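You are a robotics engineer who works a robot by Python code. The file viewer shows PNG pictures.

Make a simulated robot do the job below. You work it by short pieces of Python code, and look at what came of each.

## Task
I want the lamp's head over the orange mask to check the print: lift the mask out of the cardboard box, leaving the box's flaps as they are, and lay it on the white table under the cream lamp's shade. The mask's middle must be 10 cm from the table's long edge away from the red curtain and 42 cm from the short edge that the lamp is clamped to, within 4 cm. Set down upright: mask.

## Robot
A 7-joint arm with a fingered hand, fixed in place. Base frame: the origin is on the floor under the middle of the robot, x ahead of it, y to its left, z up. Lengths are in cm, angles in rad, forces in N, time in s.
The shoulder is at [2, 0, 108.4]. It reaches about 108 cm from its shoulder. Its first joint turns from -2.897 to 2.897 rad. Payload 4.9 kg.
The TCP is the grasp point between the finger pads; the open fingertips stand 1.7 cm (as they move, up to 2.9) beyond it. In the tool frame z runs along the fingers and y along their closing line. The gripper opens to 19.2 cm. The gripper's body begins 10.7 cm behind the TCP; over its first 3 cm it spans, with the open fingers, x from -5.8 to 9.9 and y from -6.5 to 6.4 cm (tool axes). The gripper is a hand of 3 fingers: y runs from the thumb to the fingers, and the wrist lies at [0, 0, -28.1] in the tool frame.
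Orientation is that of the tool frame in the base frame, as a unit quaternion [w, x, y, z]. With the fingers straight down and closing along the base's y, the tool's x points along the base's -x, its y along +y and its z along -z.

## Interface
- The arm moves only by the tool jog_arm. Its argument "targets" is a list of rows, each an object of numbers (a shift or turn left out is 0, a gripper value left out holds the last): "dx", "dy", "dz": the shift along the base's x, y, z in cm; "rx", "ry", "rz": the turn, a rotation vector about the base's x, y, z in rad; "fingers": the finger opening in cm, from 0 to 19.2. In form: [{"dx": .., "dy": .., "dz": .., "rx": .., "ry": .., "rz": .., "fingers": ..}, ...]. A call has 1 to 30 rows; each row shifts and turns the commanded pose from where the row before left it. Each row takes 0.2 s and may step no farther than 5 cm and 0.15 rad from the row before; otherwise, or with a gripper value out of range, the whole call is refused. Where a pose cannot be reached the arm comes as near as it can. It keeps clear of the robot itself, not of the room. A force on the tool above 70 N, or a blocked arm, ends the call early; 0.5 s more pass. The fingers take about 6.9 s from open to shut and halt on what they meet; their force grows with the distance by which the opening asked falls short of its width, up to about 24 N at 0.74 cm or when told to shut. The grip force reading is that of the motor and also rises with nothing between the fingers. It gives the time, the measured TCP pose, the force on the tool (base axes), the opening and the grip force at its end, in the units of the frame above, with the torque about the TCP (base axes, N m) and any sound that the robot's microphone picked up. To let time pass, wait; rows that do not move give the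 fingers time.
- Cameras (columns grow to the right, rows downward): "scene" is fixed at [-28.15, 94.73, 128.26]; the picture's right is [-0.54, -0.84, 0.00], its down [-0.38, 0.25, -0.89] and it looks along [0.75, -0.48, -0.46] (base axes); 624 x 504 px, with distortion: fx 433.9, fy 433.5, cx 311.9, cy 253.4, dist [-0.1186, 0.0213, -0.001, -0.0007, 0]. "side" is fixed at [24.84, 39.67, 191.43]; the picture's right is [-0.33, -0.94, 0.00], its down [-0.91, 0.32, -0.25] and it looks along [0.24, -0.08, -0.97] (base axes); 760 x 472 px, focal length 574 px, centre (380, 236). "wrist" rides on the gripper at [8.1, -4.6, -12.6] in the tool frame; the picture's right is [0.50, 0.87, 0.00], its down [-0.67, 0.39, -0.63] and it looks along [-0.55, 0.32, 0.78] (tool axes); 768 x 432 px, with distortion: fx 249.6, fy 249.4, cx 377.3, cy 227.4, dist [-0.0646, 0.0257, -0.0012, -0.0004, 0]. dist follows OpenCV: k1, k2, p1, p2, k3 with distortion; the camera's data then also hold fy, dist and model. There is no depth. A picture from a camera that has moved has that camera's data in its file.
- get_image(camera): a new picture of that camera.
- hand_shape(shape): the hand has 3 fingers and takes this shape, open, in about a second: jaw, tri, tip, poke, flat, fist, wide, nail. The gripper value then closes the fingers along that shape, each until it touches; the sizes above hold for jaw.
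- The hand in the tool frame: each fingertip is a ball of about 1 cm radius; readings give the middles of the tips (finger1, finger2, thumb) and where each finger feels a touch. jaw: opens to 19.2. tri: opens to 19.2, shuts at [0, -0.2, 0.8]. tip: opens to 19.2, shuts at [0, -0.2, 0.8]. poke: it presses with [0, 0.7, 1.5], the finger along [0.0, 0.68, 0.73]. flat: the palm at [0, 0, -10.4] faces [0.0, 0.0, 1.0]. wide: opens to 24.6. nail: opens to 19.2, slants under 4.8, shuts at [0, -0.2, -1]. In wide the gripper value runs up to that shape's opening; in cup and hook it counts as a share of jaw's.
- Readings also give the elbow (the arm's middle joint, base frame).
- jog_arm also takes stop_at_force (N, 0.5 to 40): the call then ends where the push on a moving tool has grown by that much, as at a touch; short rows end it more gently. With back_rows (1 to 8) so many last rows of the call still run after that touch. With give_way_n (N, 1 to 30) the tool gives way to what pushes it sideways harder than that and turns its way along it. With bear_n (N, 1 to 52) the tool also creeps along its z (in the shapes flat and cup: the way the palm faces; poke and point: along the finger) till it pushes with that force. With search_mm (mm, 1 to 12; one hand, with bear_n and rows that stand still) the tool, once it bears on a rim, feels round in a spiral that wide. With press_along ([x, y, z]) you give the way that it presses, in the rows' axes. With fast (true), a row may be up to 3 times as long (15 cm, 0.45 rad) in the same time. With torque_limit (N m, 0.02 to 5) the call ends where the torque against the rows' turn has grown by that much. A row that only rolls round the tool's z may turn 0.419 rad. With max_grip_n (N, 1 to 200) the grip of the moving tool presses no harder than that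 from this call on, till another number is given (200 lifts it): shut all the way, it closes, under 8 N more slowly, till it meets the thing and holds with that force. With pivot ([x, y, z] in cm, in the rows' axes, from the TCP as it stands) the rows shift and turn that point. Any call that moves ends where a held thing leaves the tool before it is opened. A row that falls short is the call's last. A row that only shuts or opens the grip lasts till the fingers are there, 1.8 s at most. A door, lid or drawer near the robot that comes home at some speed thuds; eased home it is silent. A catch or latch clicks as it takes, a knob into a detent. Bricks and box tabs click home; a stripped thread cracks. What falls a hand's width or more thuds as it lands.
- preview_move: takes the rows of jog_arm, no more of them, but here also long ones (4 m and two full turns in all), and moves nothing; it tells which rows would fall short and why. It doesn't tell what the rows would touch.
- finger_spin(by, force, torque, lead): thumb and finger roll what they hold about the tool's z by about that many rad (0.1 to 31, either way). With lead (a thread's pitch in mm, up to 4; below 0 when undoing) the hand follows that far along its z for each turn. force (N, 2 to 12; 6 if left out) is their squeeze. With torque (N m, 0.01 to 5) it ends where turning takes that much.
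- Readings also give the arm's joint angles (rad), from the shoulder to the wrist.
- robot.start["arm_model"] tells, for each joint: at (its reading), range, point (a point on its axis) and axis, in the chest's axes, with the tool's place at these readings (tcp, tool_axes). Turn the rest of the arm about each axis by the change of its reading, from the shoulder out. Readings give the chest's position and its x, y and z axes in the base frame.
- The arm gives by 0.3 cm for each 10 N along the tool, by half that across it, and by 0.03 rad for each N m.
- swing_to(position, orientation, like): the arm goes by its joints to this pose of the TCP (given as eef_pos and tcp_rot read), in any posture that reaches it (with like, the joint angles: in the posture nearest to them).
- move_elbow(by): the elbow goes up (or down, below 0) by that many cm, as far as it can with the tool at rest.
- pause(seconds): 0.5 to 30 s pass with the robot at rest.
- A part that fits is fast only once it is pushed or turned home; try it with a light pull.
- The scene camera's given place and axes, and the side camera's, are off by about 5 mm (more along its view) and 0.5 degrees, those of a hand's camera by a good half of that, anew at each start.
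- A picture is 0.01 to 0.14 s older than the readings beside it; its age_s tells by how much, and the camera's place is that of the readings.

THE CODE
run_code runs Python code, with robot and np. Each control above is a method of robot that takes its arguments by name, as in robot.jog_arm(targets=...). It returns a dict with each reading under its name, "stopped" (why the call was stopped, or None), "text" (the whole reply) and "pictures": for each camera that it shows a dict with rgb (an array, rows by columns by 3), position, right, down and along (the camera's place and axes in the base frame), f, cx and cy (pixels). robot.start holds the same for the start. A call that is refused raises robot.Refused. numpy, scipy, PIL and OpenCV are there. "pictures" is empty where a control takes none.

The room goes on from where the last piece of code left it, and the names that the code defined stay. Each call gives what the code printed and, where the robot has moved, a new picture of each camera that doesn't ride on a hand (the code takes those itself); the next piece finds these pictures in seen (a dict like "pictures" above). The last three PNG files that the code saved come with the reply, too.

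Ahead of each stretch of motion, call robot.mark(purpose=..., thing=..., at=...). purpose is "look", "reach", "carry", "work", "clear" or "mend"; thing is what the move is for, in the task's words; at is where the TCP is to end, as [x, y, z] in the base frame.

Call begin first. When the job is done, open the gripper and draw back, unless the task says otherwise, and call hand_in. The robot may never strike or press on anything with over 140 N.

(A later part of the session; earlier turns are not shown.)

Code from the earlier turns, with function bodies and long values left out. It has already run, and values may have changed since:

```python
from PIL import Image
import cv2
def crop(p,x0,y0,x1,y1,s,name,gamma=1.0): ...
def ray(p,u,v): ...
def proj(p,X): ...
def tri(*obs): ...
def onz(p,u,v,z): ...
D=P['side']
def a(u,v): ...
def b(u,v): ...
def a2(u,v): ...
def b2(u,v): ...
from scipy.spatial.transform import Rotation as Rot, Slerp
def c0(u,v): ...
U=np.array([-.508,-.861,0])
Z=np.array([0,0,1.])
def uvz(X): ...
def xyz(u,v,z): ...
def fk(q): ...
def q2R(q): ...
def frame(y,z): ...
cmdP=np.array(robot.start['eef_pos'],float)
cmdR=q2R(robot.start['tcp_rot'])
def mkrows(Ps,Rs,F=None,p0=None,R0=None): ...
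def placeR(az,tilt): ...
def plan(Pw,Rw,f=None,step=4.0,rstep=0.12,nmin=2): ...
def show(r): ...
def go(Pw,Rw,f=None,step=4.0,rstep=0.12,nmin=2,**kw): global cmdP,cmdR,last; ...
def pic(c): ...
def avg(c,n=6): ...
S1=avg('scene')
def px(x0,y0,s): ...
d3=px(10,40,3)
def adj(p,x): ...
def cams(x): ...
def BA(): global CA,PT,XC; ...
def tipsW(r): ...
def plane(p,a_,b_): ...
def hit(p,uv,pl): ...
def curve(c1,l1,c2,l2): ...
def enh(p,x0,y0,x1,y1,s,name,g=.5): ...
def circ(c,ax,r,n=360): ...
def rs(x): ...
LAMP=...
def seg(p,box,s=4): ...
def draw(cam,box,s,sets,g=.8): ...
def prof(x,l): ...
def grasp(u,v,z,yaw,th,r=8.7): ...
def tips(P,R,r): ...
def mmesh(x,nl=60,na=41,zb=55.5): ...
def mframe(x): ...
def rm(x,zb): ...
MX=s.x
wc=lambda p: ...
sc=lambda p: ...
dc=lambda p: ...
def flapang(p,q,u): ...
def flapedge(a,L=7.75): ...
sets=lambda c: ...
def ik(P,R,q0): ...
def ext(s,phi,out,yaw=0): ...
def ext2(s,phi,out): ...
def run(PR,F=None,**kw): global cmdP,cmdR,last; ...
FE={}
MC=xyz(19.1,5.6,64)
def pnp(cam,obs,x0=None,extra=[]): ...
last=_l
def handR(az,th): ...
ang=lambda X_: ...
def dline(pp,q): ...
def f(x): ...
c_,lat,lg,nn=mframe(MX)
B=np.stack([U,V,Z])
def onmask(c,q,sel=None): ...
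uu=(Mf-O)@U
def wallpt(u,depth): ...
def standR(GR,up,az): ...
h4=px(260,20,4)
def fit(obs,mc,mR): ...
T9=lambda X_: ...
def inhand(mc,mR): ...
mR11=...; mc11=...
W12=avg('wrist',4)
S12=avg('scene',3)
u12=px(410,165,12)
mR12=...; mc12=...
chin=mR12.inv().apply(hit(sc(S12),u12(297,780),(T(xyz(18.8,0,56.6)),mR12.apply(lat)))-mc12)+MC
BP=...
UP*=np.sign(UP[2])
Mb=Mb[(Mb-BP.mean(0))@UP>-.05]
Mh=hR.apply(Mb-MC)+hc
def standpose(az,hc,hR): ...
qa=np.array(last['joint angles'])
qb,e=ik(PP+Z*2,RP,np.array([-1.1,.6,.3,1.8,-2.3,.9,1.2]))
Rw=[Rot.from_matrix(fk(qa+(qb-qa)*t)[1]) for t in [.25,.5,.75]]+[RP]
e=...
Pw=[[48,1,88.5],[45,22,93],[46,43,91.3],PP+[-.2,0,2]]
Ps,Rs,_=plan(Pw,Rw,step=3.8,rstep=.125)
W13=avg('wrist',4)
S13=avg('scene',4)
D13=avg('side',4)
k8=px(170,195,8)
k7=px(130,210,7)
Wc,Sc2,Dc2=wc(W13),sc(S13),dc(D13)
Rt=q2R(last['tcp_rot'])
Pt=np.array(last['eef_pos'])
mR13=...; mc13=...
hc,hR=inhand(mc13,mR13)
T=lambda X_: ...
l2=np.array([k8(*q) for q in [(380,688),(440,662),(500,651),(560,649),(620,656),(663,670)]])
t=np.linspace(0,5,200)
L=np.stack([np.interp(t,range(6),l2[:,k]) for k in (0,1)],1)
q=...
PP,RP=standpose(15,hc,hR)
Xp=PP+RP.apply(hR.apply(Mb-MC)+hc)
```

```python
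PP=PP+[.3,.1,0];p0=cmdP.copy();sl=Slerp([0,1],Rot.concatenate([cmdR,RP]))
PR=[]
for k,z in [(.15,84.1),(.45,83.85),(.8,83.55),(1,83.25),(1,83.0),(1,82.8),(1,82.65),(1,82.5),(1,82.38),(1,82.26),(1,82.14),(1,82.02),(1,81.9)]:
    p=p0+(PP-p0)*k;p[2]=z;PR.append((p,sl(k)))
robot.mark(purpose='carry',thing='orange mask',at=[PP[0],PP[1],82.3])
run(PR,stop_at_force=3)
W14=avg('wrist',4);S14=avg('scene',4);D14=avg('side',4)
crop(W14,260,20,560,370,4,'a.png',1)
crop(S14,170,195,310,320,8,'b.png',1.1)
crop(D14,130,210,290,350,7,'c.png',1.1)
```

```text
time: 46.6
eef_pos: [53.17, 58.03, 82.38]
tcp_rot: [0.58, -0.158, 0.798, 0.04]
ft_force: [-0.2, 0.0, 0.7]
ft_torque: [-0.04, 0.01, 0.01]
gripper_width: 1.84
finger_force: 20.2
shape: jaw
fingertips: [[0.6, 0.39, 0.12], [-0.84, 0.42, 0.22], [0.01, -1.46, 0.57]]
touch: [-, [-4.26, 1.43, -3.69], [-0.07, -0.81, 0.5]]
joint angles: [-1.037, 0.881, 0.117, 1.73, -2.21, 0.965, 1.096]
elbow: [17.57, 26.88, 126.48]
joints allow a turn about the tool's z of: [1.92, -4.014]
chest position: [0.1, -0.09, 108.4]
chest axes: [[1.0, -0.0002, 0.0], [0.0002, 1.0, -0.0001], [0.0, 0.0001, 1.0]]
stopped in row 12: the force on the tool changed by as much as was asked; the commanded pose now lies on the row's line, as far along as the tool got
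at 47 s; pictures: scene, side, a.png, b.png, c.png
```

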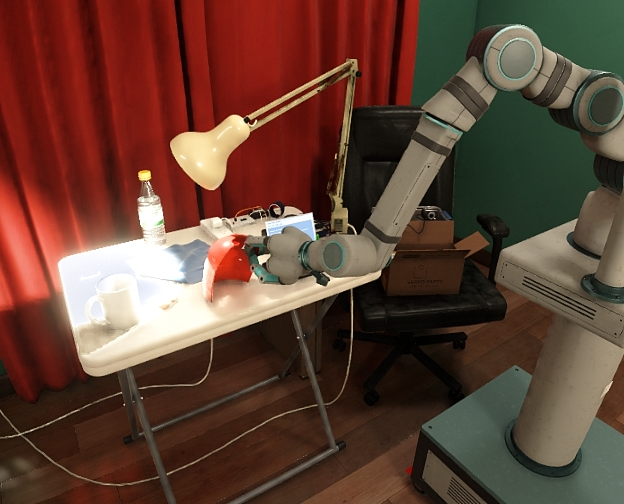

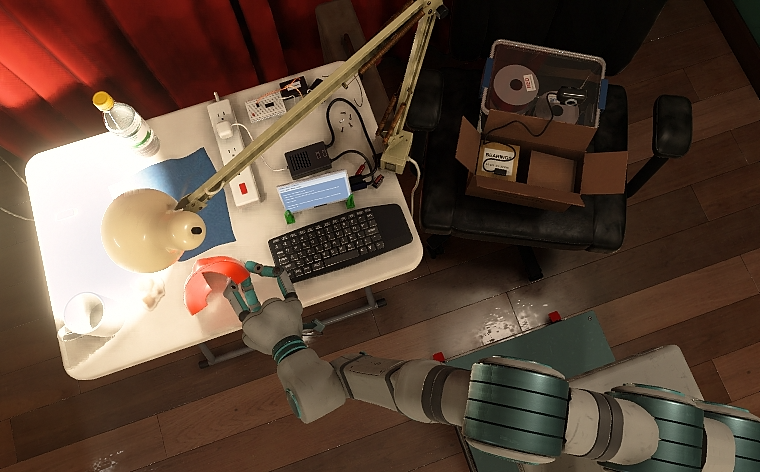

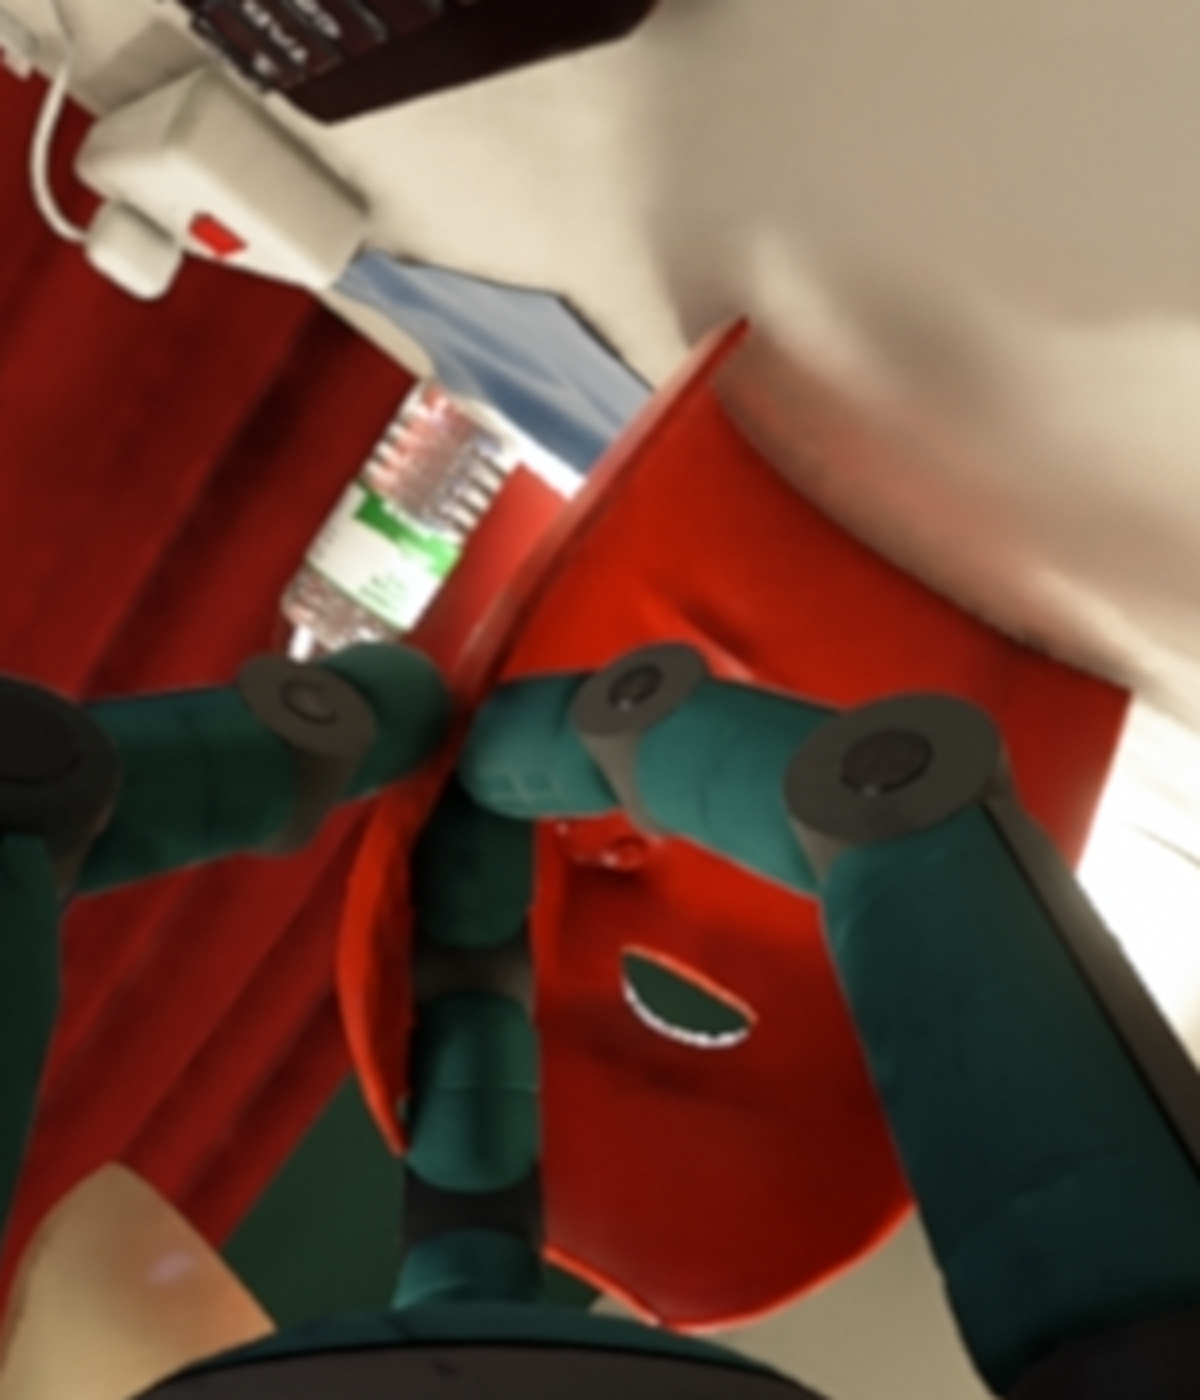

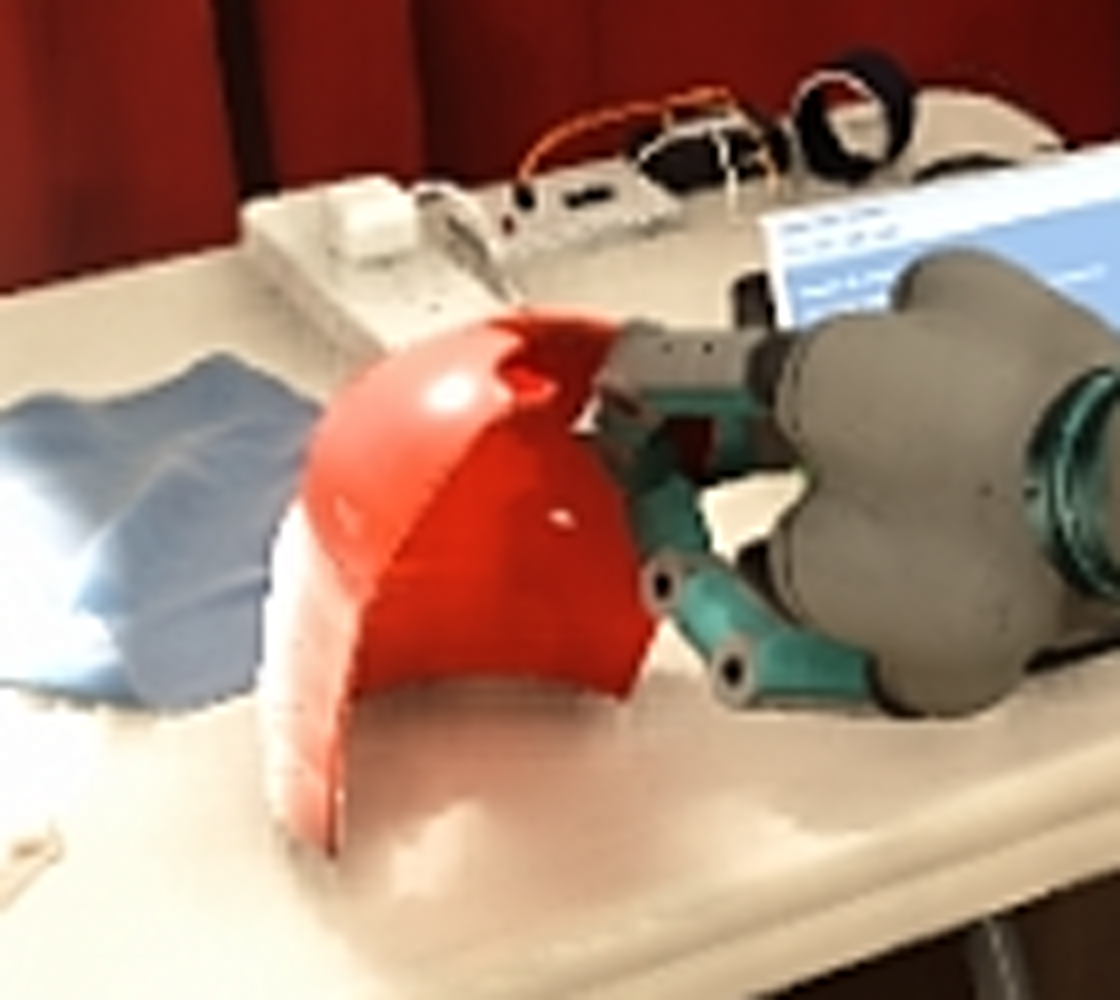

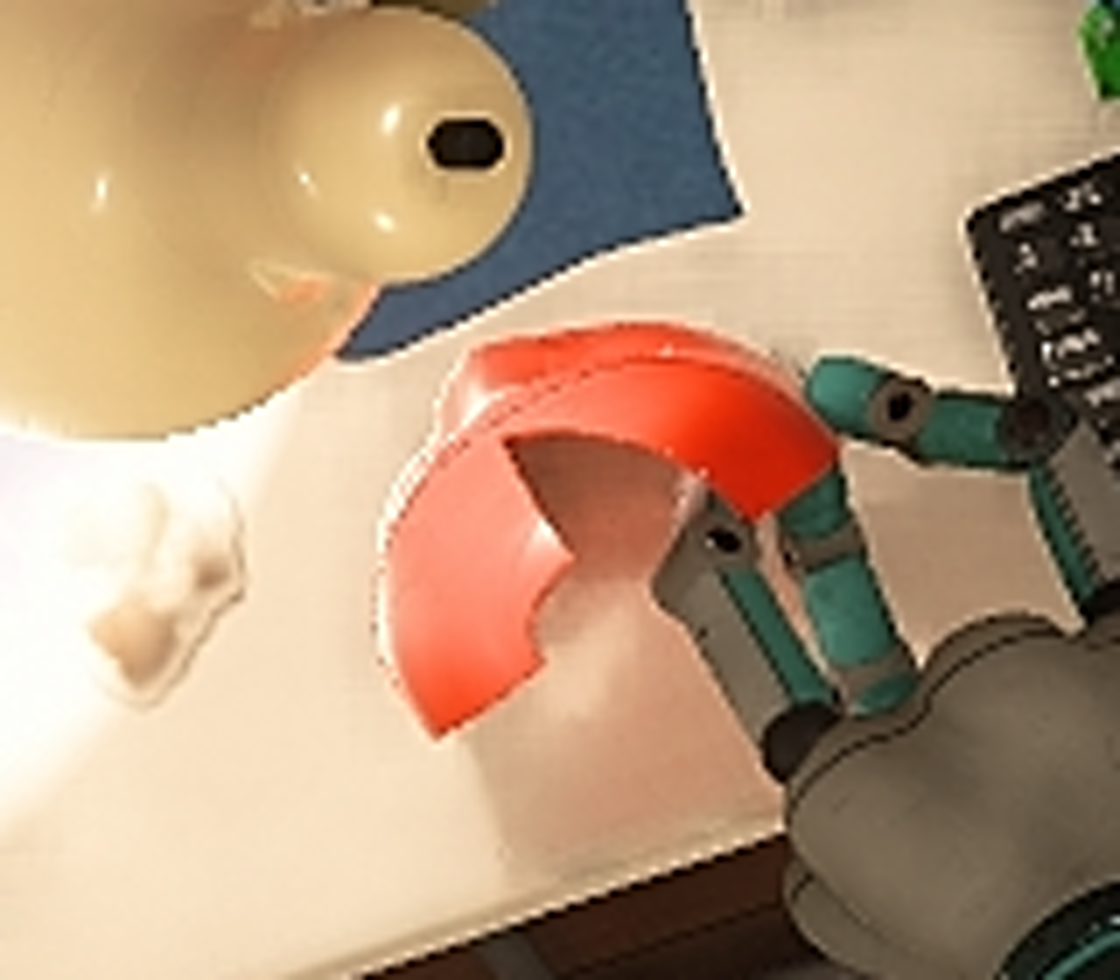

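```python
Wc,Sc2,Dc2=wc(W14),sc(S14),dc(D14)
Rt=q2R(last['tcp_rot']);Pt=np.array(last['eef_pos'])
mc14,mR14=fit([(Wc,n,h4(*q),.5) for n,q in dict(eRi=(622,948),eRo=(755,1022),hornR=(657,1324),cN=(747,320),cF=(1131,690)).items()]+[(Sc2,'cF',k8(335,858),1),(Sc2,'cN',k8(627,700),1)]+[(Dc2,n,k7(*q),1) for n,q in dict(notch=(506,440),hornRt=(572,557),hornR=(546,662),hornL=(757,520)).items()],Pt+Rt.apply(hc),Rt*hR)
hc,hR=inhand(mc14,mR14);T=lambda X_:mR14.apply(X_-MC)+mc14
print('up',mR14.apply(UP),'base z',T(BP)[:,2]);print(tri((Wc,*h4(747,320)),(Sc2,*k8(627,700))),tri((Wc,*h4(1131,690)),(Sc2,*k8(335,858))))
Xp=T(Mb);print((Xp.min(0)+Xp.max(0))/2,Xp.mean(0))
# shell without the notch
Md=mmesh(MX,120,81,52);Md=Md[(Md-BP.mean(0))@UP>0]
xl=(Md-c_)@lat;ll=(Md-c_)@lg;pa,pl_,pr_=[((FE[k]-c_)@lat,(FE[k]-c_)@lg) for k in ['notch','hornL','hornRt']]
cut=(ll>pa[1])&(xl>pa[0]+(ll-pa[1])*(pl_[0]-pa[0])/(pl_[1]-pa[1]))&(xl<pa[0]+(ll-pa[1])*(pr_[0]-pa[0])/(pr_[1]-pa[1]))
from scipy.spatial import cKDTree
KD=cKDTree(T(Md[~cut]))
def fingers(P,R,r):
    J=np.array([[r,.7],[r+1.55,-1.9],[np.interp(r,[1,2.3,6],[5.2,6.2,8.2]),-5.],[5.3,-11.3]]);t=np.linspace(0,3,25)
    rr,zz=np.interp(t,range(4),J[:,0]),np.interp(t,range(4),J[:,1])
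    return [P+R.apply(np.stack([rr*a_,rr*b_,zz],1)) for a_,b_ in [(.866,.5),(-.866,.5),(0,-1)]]
bk=-np.array([np.cos(np.radians(15)),np.sin(np.radians(15)),0]);lf=np.cross(Z,-bk)
print('now',[KD.query(F)[0].min().round(2) for F in fingers(Pt,Rt,1.1)])
for d,l,z,r in [(0,.1,-.1,1.8),(0,.3,-.3,2.6),(.5,.5,-.5,2.8),(1.5,.7,-.7,2.8),(3,.9,-.8,2.8),(5,1,-.8,2.8),(7,.8,-.5,2.8),(10,0,0,2.8)]:
    print(d,[KD.query(F)[0].min().round(2) for F in fingers(Pt+bk*d+lf*l+Z*z,Rt,r)])
```

```text
res [ 0.2  0.3 -0.2 -0.  -0.5  1.1 -0.3 -1.   0.4 -0.5 -0.1 -0.  -2.   0.2
 -0.2 -0.9  0.5 -0.5 -0.4  0.2 -0.4  1.1] shift [0.08 0.14 0.37] rot [-0.03  0.97 -0.42]
in hand [-0.75  5.63  2.89] up [-0.93 -0.13 -0.34] tips on mask [[13.7, 8.2, 65.1], [14.2, 7.7, 66.3], [12.1, 7.5, 66.0]]
up [-0.01 -0.01  1.  ] base z [74.11 73.93 74.3  73.97 74.04 74.18 74.2  74.27]
(array([55.2, 58.8, 74.2]), [0.0, 0.0]) (array([51.9, 69.5, 74.2]), [0.04, 0.04])
[53.81 63.65 81.69] [54.87 64.66 82.07]
now [np.float64(1.34), np.float64(1.42), np.float64(0.24)]
0 [np.float64(1.7), np.float64(1.74), np.float64(0.81)]
0 [np.float64(2.18), np.float64(2.15), np.float64(1.4)]
0.5 [np.float64(2.61), np.float64(2.44), np.float64(1.35)]
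1.5 [np.float64(3.29), np.float64(2.64), np.float64(1.1)]
3 [np.float64(4.46), np.float64(3.13), np.float64(1.76)]
5 [np.float64(6.08), np.float64(4.01), np.float64(3.48)]
7 [np.float64(7.59), np.float64(4.77), np.float64(5.26)]
10 [np.float64(9.88), np.float64(6.68), np.float64(8.07)]
at 47 s; pictures: none, as the robot has not moved
```

```python
cmdR=RP;p0=cmdP.copy()
robot.mark(purpose='clear',thing='orange mask',at=(p0+bk*12).tolist())
PR=[(p0+bk*d+lf*l+Z*z,cmdR) for d,l,z in [(0,0,0),(0,.05,-.03),(0,.15,-.12),(.05,.25,-.25),(.2,.3,-.4),(.5,.35,-.5),(.8,.35,-.6)]]
run(PR,F=[2.2,4.4,4.4,4.4,4.4,4.4,4.4])
W15=avg('wrist',3);S15=avg('scene',3);D15=avg('side',3)
crop(W15,260,20,560,370,4,'a.png',1)
crop(S15,170,195,310,320,8,'b.png',1.1)
crop(D15,130,210,290,350,7,'c.png',1.1)
```

```text
time: 48.9
eef_pos: [52.4, 57.99, 81.88]
tcp_rot: [0.58, -0.157, 0.798, 0.041]
ft_force: [0.5, -0.3, -0.2]
ft_torque: [-0.01, 0.0, 0.0]
gripper_width: 4.35
finger_force: 0.0
shape: jaw
fingertips: [[2.72, 1.51, 0.82], [-2.67, 1.5, 0.67], [0.02, -3.25, 0.75]]
joint angles: [-1.049, 0.885, 0.124, 1.731, -2.204, 0.977, 1.108]
elbow: [17.69, 27.22, 126.07]
joints allow a turn about the tool's z of: [1.92, -4.014]
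chest position: [0.11, -0.09, 108.4]
chest axes: [[1.0, -0.0002, -0.0001], [0.0002, 1.0, -0.0001], [0.0001, 0.0001, 1.0]]
at 49 s; pictures: scene, side, a.png, b.png, c.png
```

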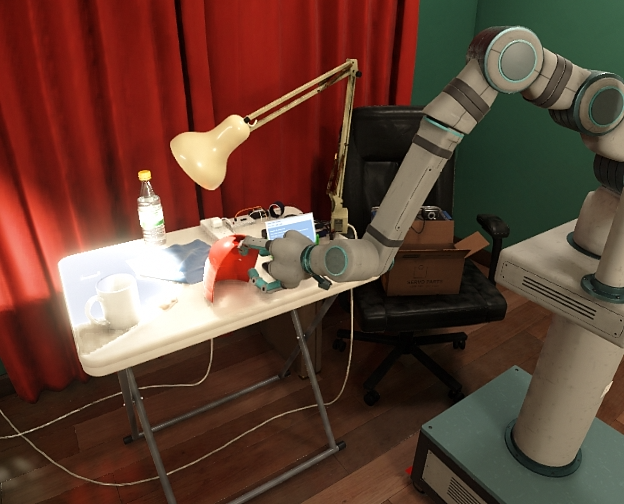

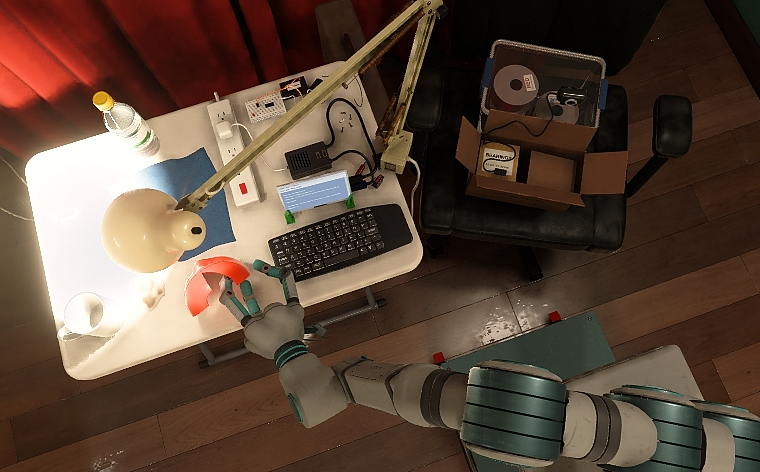

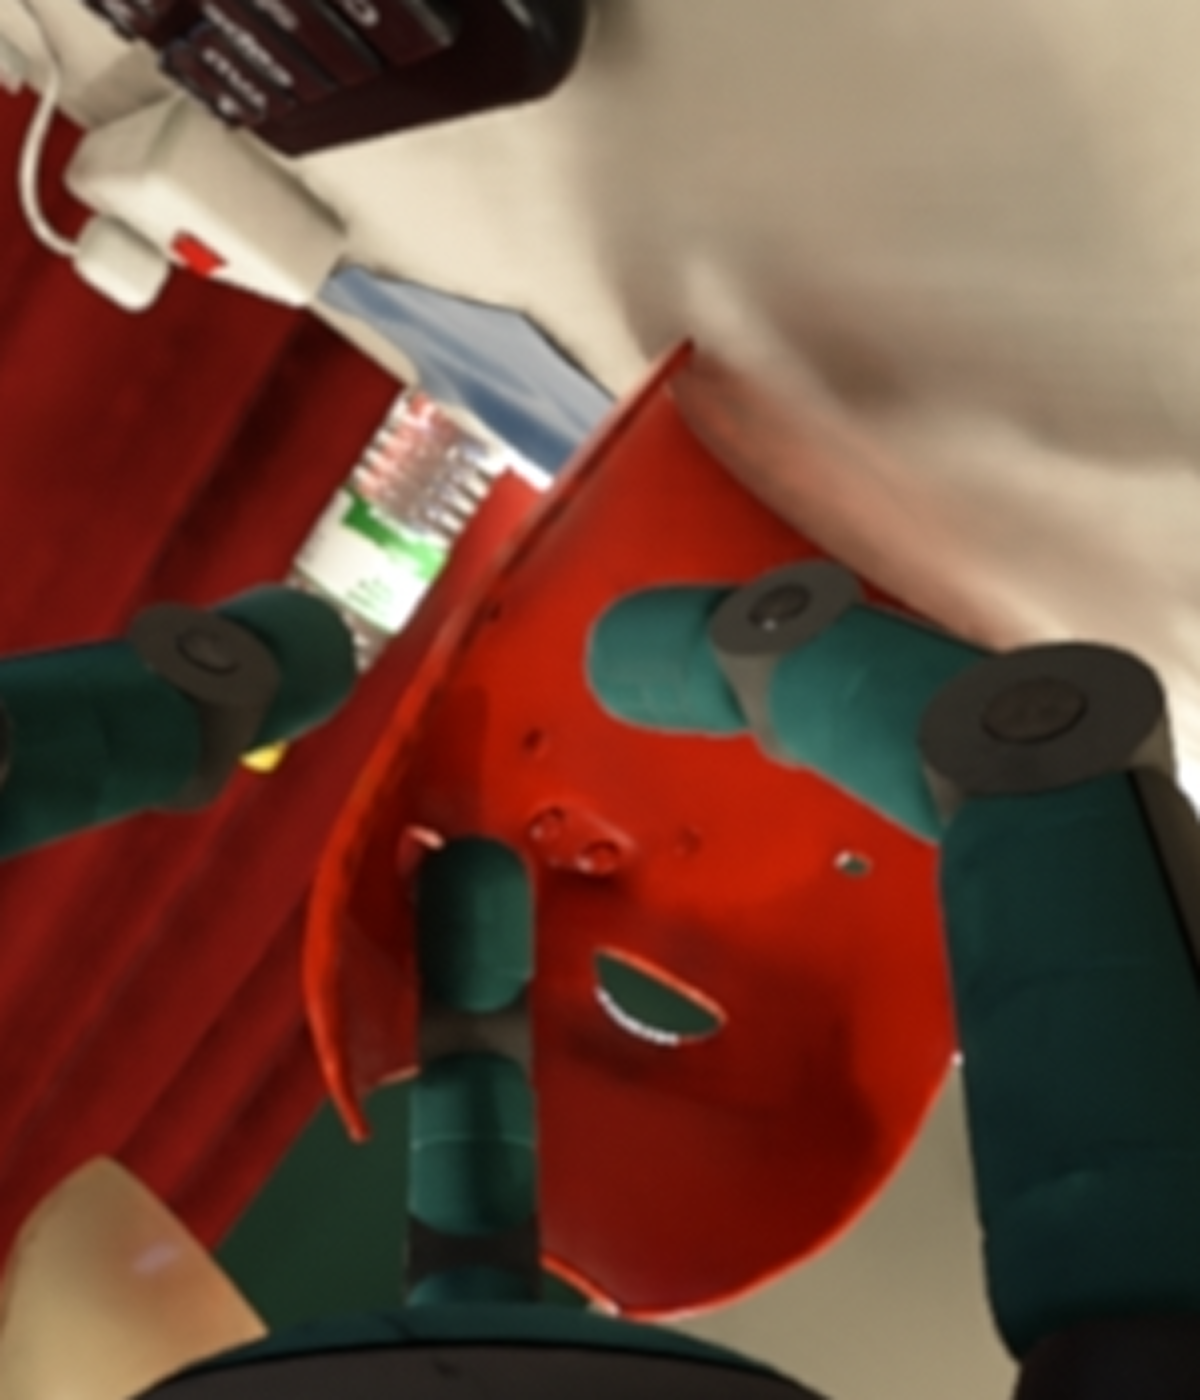

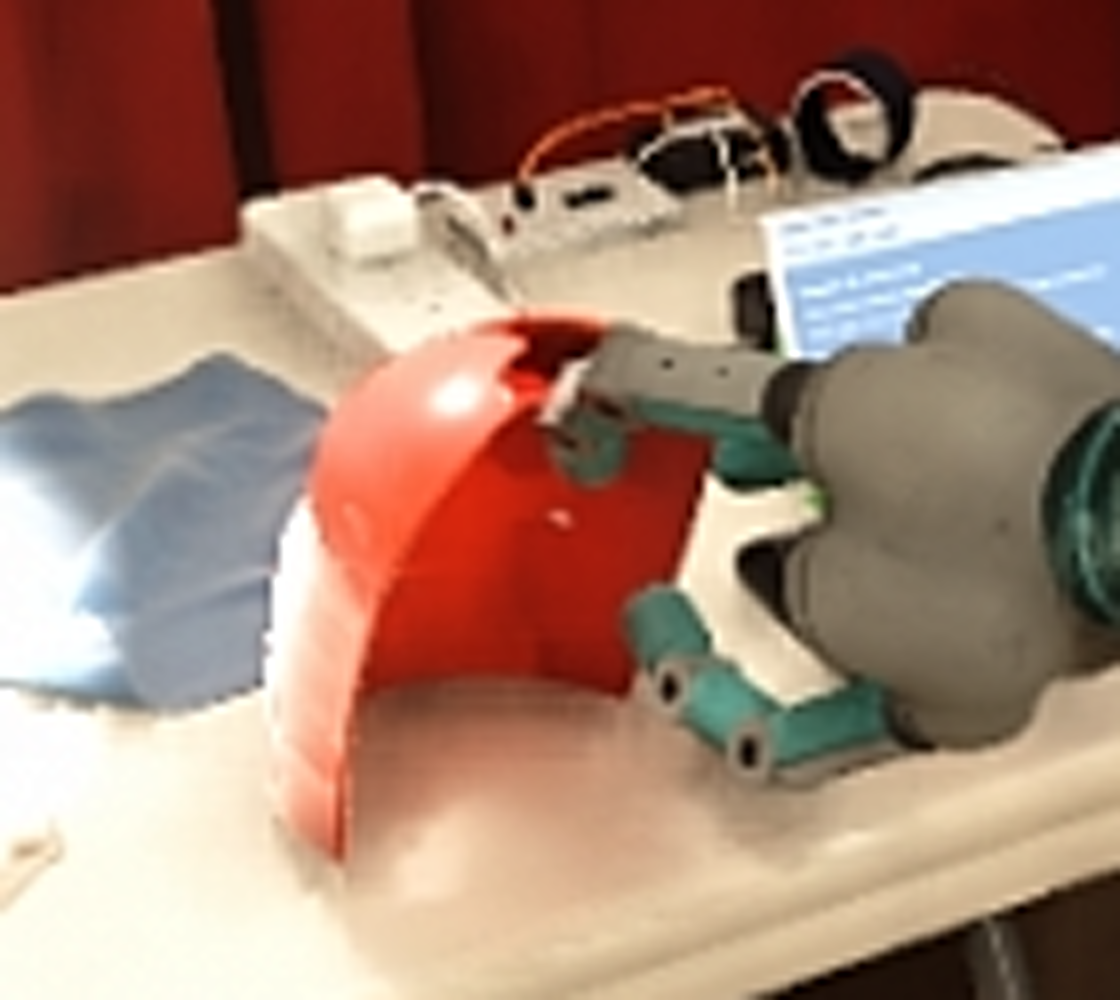

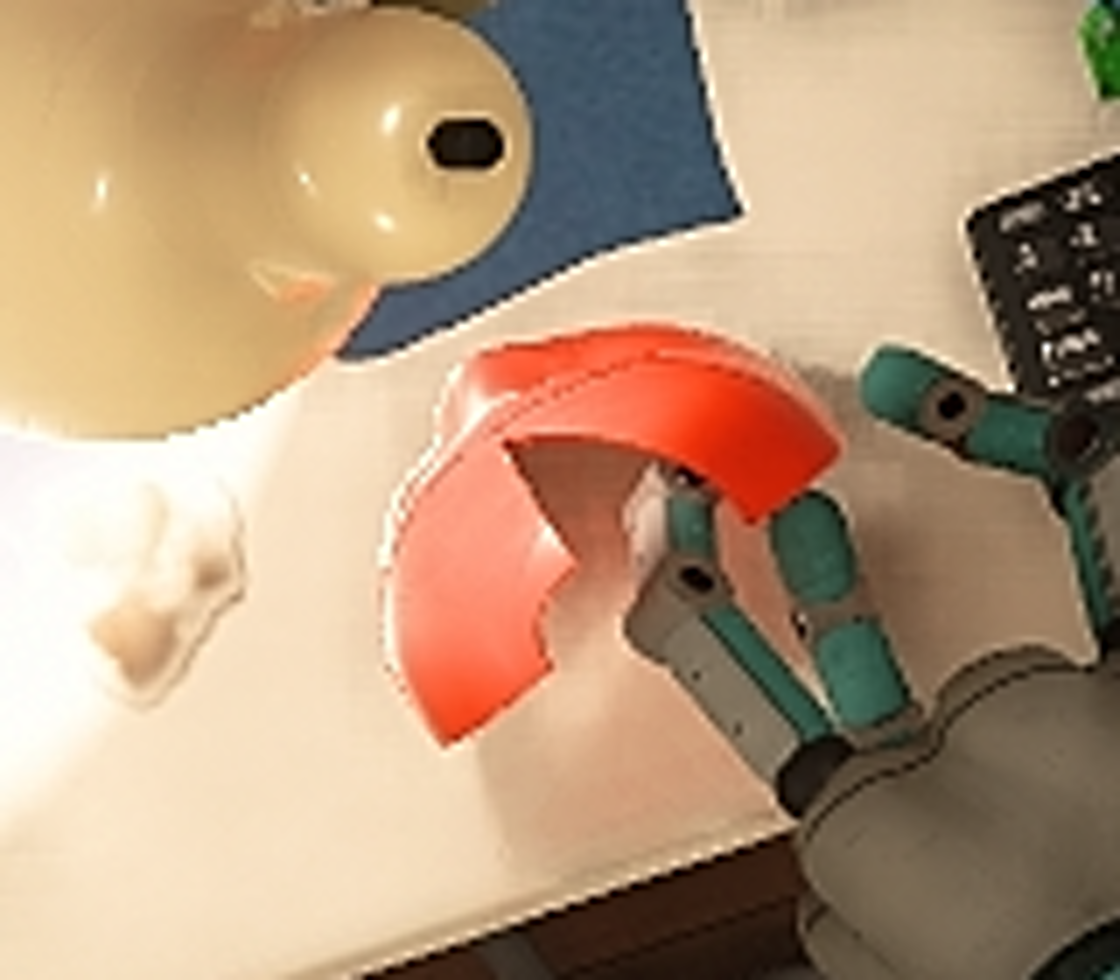

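```python
D15=avg('side',8);S15=avg('scene',8)
def big(p,box,s,g=.7):
    x0,y0,x1,y1=box;return cv2.resize((255*(p['rgb'][y0:y1,x0:x1]/255.)**g).astype(np.uint8),None,fx=s,fy=s,interpolation=cv2.INTER_CUBIC)
Image.fromarray(big(D15,(445,100,640,225),7)).save('a.png')
Image.fromarray(big(D,(445,100,640,225),7)).save('b.png')
Image.fromarray(np.vstack([big(S15,(375,215,500,302),8),big(S1,(375,215,500,302),8)])).save('c.png')
```

```text
at 49 s; pictures: a.png, b.png, c.png
```

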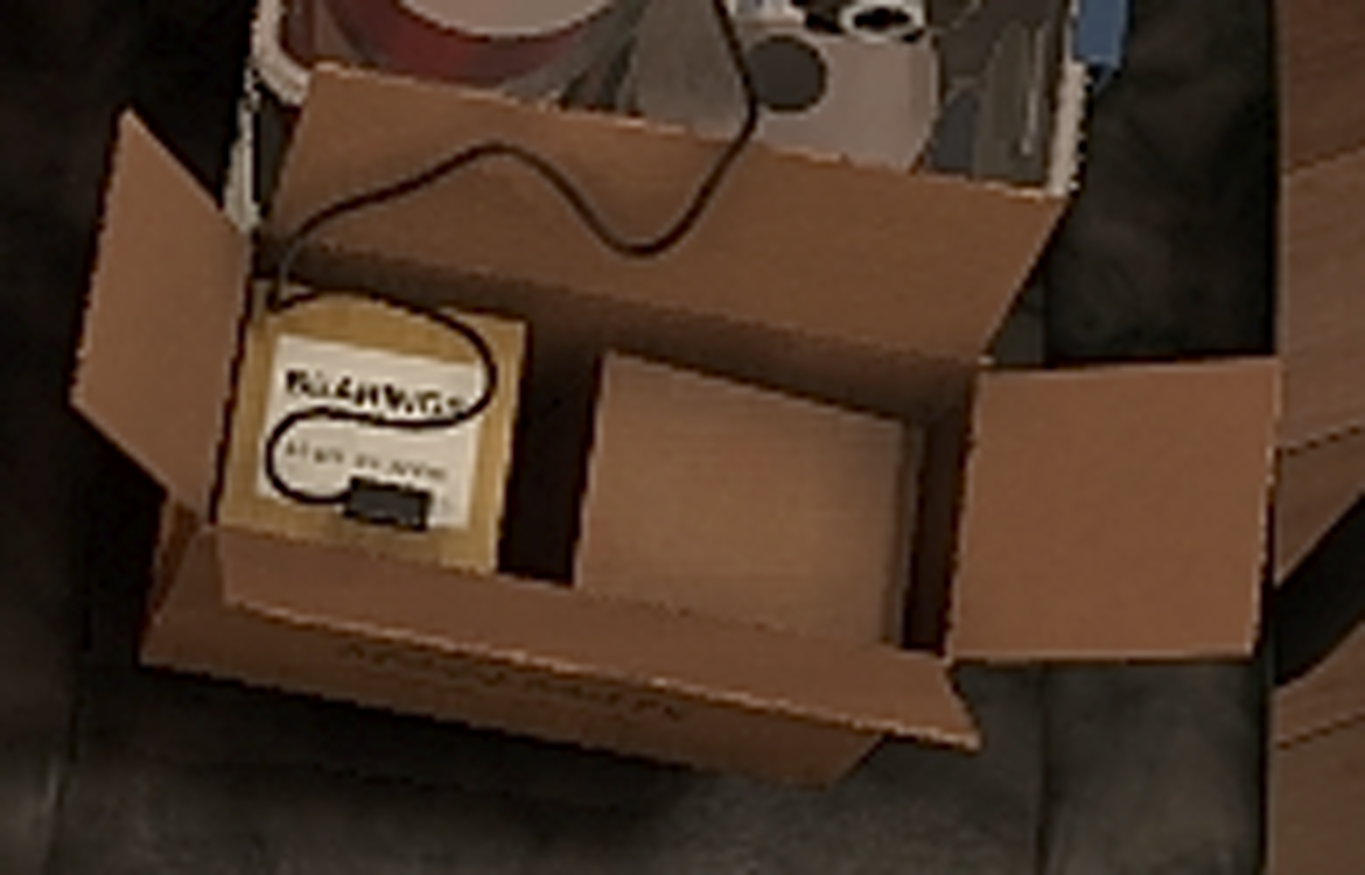

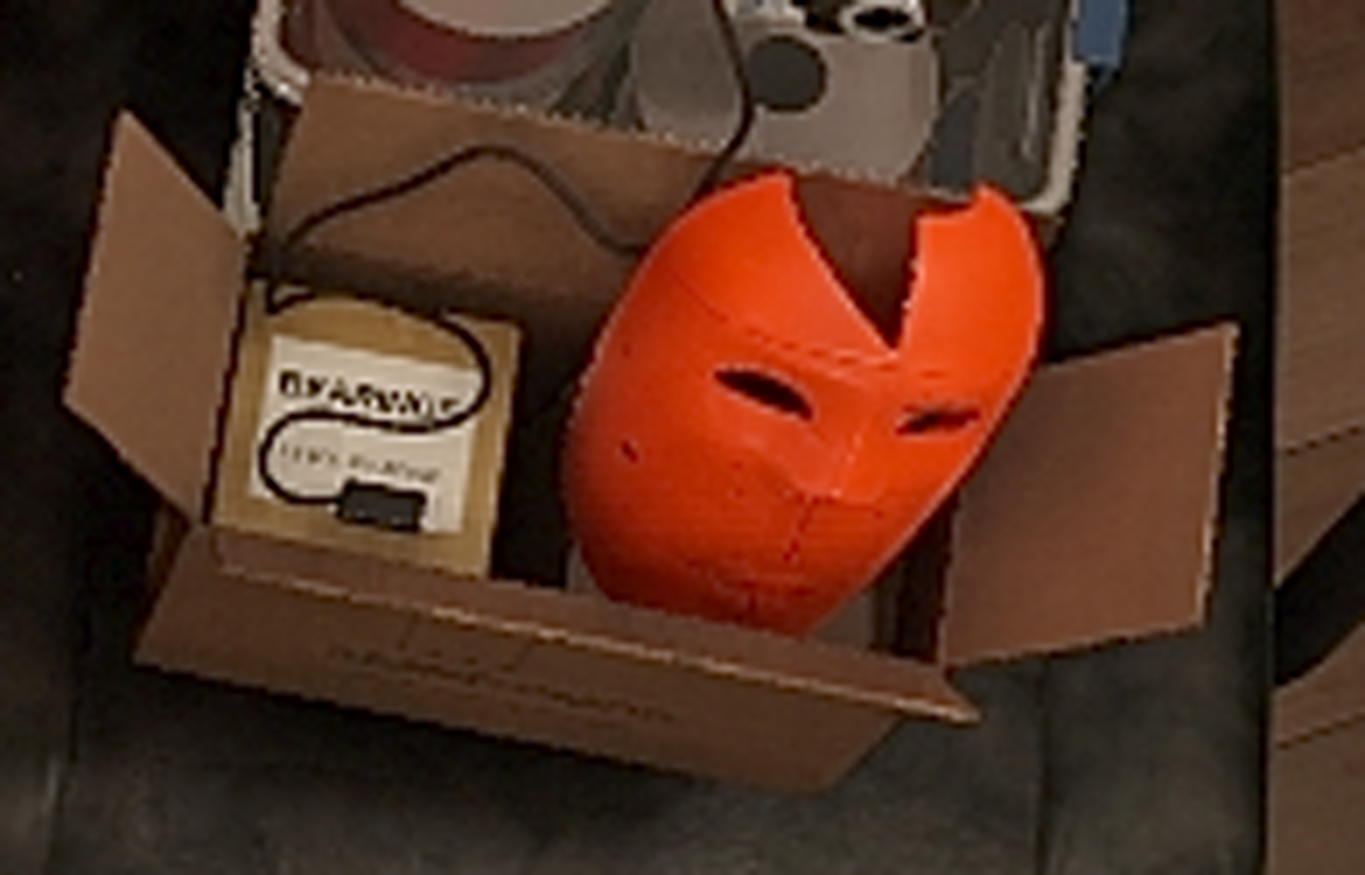

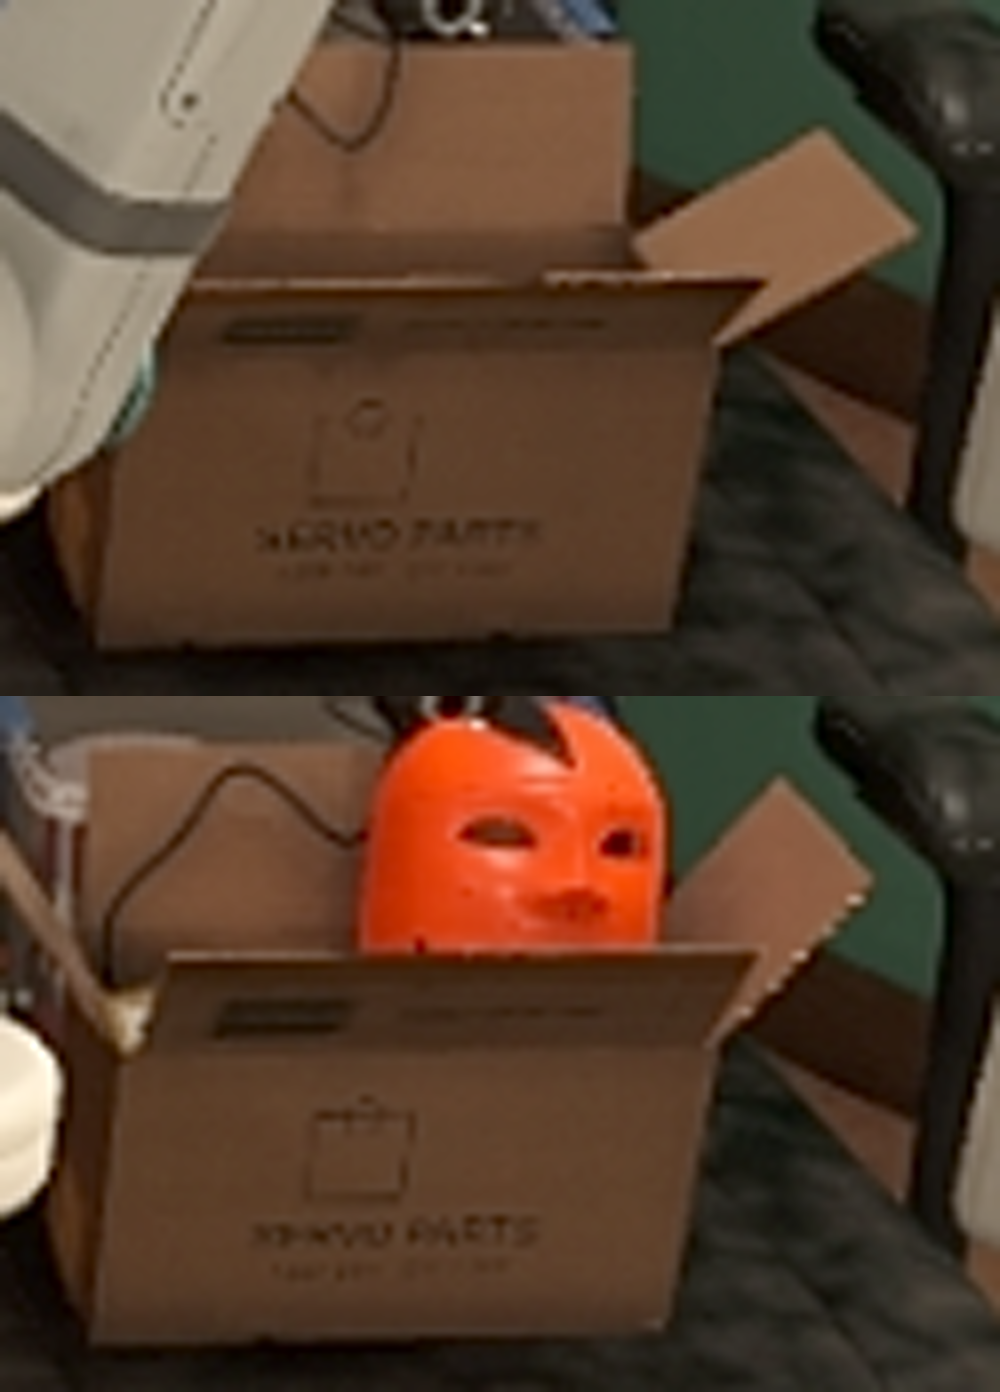

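```python
m7=px(445,100,7);m8=px(375,215,8);Dq,Sq=CA['D'],CA['S']
def P2(a_,b_): return tri((Dq,*m7(*a_)),(Sq,*m8(*b_)))[0]
for n,a_,b_ in [('bfr0',(941,668),(712,347)),('bfr',(948,660),(720,345)),('ffr0',(978,719),(759,257)),('ffr',(978,747),(768,280)),('rff0',(1203,624),(873,187)),('rff',(1256,654),(919,231)),('rfb0',(1238,323),(781,80)),('rfb',(1281,357),(822,127))]: print(n,uvz(P2(a_,b_)))
RF=frame(-U,-Z);PF=xyz(17,-2.7,71)
qa,_=ik(cmdP+bk*10,cmdR,np.array(last['joint angles']));qb,e=ik(PF,RF,np.array([.2,.6,.2,1.6,0,.8,-.7]));print(qa,qb,e)
Pw=[cmdP+bk*4+Z*0,cmdP+bk*9+[0,-1,1.5],[40,42,88],[43,22,89],[50,0,83],PF]
Rw=[cmdR,cmdR]+[Rot.from_matrix(fk(qa+(qb-qa)*t)[1]) for t in [.22,.52,.82]]+[RF]
Ps,Rs,_=plan(Pw,Rw,step=4.3,rstep=.135);print(len(Ps))
q=np.array(last['joint angles']);F=[4.4]*4+[8.4]*(len(Ps)-4)
for p,R,f_ in zip(Ps,Rs,F):
    q,e=ik(p,R,q);Fg=np.vstack(fingers(p,R,f_/2+1));print(p,q[4:],round(e,1),'mask',KD.query(Fg)[0].min().round(1),'low',Fg[:,2].min().round(1),'cam',p+R.apply([8.1,-4.6,-12.6]))
print(robot.preview_move(targets=mkrows(Ps,Rs))['text'])
```

```text
bfr0 [25.7 -0.9 60.4]
bfr [26.1 -0.5 60.3]
ffr0 [25.3 -4.9 66.7]
ffr [25.6 -5.6 65.9]
rff0 [31.7 -0.7 67.7]
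rff [34.3 -0.4 65.5]
rfb0 [31.7  9.9 68.1]
rfb [34.2 10.2 65.6]
[-1.21  0.78  0.17  1.91 -2.09  1.09  1.19] [ 0.07  0.58  0.28  1.72 -0.    0.57 -1.11] 7.938992713608052e-05
24
[50.97 57.84 81.71] [-2.18  1.    1.12] 0.0 mask 1.9 low 77.5 cam [38.56 48.75 78.74]
[48.32 57.09 81.8 ] [-2.16  1.03  1.14] 0.0 mask 3.3 low 77.6 cam [35.91 47.99 78.82]
[44.6  55.45 82.84] [-2.12  1.06  1.17] 0.0 mask 5.3 low 78.6 cam [32.19 46.36 79.87]
[41.9  53.37 84.19] [-1.94  1.06  1.09] 0.0 mask 7.8 low 80.2 cam [28.81 45.03 82.04]
[40.38 50.96 85.39] [-1.72  1.06  0.95] 0.0 mask 8.8 low 80.3 cam [26.44 43.86 84.41]
[39.74 48.26 86.42] [-1.52  1.07  0.81] 0.0 mask 10.5 low 81.4 cam [25.15 42.55 86.56]
[39.71 45.26 87.29] [-1.35  1.1   0.68] 0.0 mask 12.3 low 82.4 cam [24.66 41.07 88.48]
[40. 42. 88.] [-1.21  1.15  0.57] 0.0 mask 14.5 low 83.2 cam [24.69 39.44 90.14]
[40.37 38.5  88.53] [-1.09  1.12  0.47] 0.0 mask 16.9 low 83.9 cam [25.18 37.23 92.19]
[40.8 34.8 88.9] [-0.97  1.1   0.36] 0.0 mask 19.5 low 84.5 cam [25.99 34.81 94.04]
[41.32 30.93 89.11] [-0.85  1.09  0.24] 0.0 mask 22.5 low 85.0 cam [27.15 32.19 95.67]
[41.98 26.95 89.15] [-0.75  1.1   0.13] 0.0 mask 25.9 low 85.3 cam [28.68 29.39 97.07]
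[42.8  22.89 89.04] [-0.66  1.11  0.  ] 0.0 mask 29.5 low 85.5 cam [30.59 26.44 98.21]
[43.81 18.79 88.78] [-0.62  1.06 -0.08] 0.0 mask 33.5 low 85.6 cam [32.33 22.49 98.78]
[44.98 14.72 88.31] [-0.58  0.99 -0.17] 0.0 mask 37.3 low 85.4 cam [34.1  18.24 99.03]
[46.25 10.74 87.57] [-0.53  0.93 -0.28] 0.0 mask 40.6 low 85.0 cam [35.99 14.   98.96]
[47.55  6.91 86.48] [-0.46  0.88 -0.41] 0.0 mask 43.9 low 84.3 cam [37.93  9.84 98.5 ]
[48.82  3.31 84.98] [-0.38  0.84 -0.55] 0.0 mask 47.1 low 83.1 cam [39.84  5.84 97.57]
[50.   -0.01 82.99] [-0.29  0.83 -0.69] 0.0 mask 50.0 low 81.5 cam [41.67  2.05 96.1 ]
[51.05 -3.01 80.48] [-0.25  0.74 -0.77] 0.0 mask 52.9 low 79.2 cam [42.49 -1.44 93.51]
[51.98 -5.74 77.55] [-0.19  0.66 -0.86] 0.0 mask 55.6 low 76.4 cam [43.18 -4.66 90.47]
[52.83 -8.3  74.35] [-0.11  0.6  -0.98] 0.0 mask 58.4 low 73.4 cam [43.78 -7.69 87.12]
[53.37 -9.95 72.12] [-0.04  0.56 -1.06] 0.0 mask 60.3 low 71.4 cam [44.15 -9.64 84.78]
[ 53.64 -10.77  71.  ] [-0.    0.55 -1.11] 0.0 mask 61.2 low 70.3 cam [ 44.33 -10.61  83.6 ]
every row is in reach
fingertips at the last pose, as now bent (base frame): [[52.1, -8.3, 70.3], [56.7, -11.0, 70.4], [52.0, -13.7, 70.3]]
at 49 s; pictures: scene, side
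```

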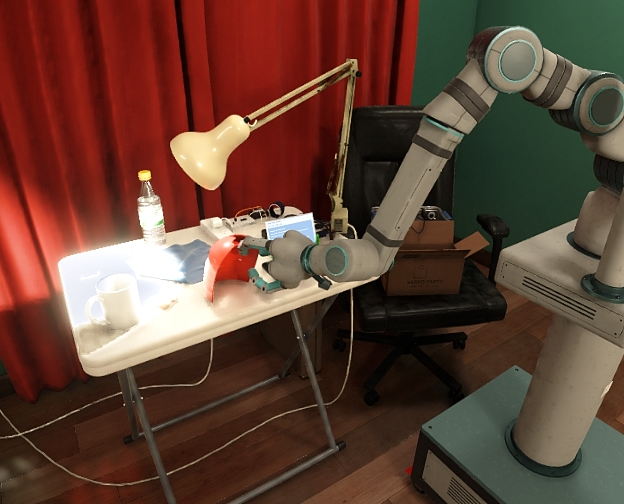

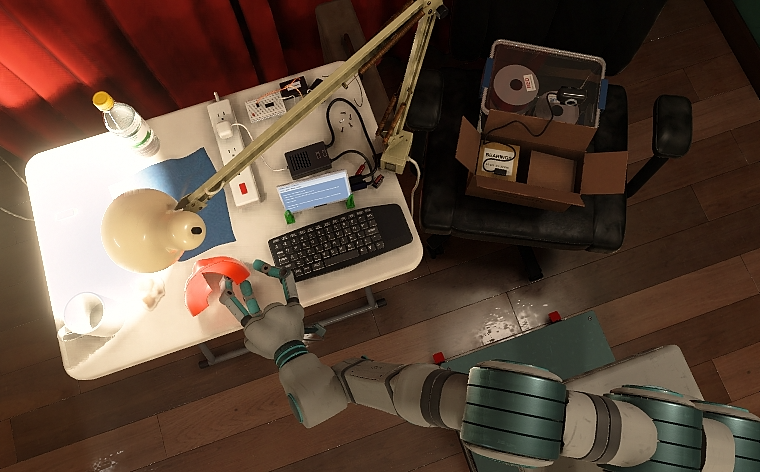

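```python
Ps,Rs,_=plan(Pw,Rw,step=3.8,rstep=.125);F=[4.4]*5+[8.4]*(len(Ps)-5);print(len(Ps))
robot.mark(purpose='mend',thing="box's front flap",at=PF.tolist())
run(list(zip(Ps,Rs)),F=F);print(cmdP,uvz(tipsW(last)))
W16=avg('wrist',3);crop(W16,0,0,768,432,2,'a.png',.7)
```

```text
26
time: 54.6
eef_pos: [53.46, -10.86, 70.92]
tcp_rot: [0.0, 0.266, 0.964, -0.001]
ft_force: [0.1, 0.8, 0.2]
ft_torque: [-0.03, -0.02, 0.0]
gripper_width: 8.4
finger_force: 0.1
shape: jaw
fingertips: [[4.52, 2.6, 0.87], [-4.48, 2.6, 0.84], [0.0, -5.2, 0.71]]
joint angles: [0.079, 0.661, 0.119, 1.81, 0.0, 0.552, -1.11]
elbow: [28.43, -2.14, 132.58]
joints allow a turn about the tool's z of: [4.014, -1.92]
chest position: [0.11, -0.1, 108.4]
chest axes: [[1.0, -0.0002, -0.0001], [0.0002, 1.0, 0.0], [0.0001, 0.0, 1.0]]
[ 53.64 -10.77  71.  ] [[14.5 -7.3 70. ]
 [14.6  1.7 70.1]
 [22.4 -2.8 70.2]]
at 55 s; pictures: scene, side, a.png
```

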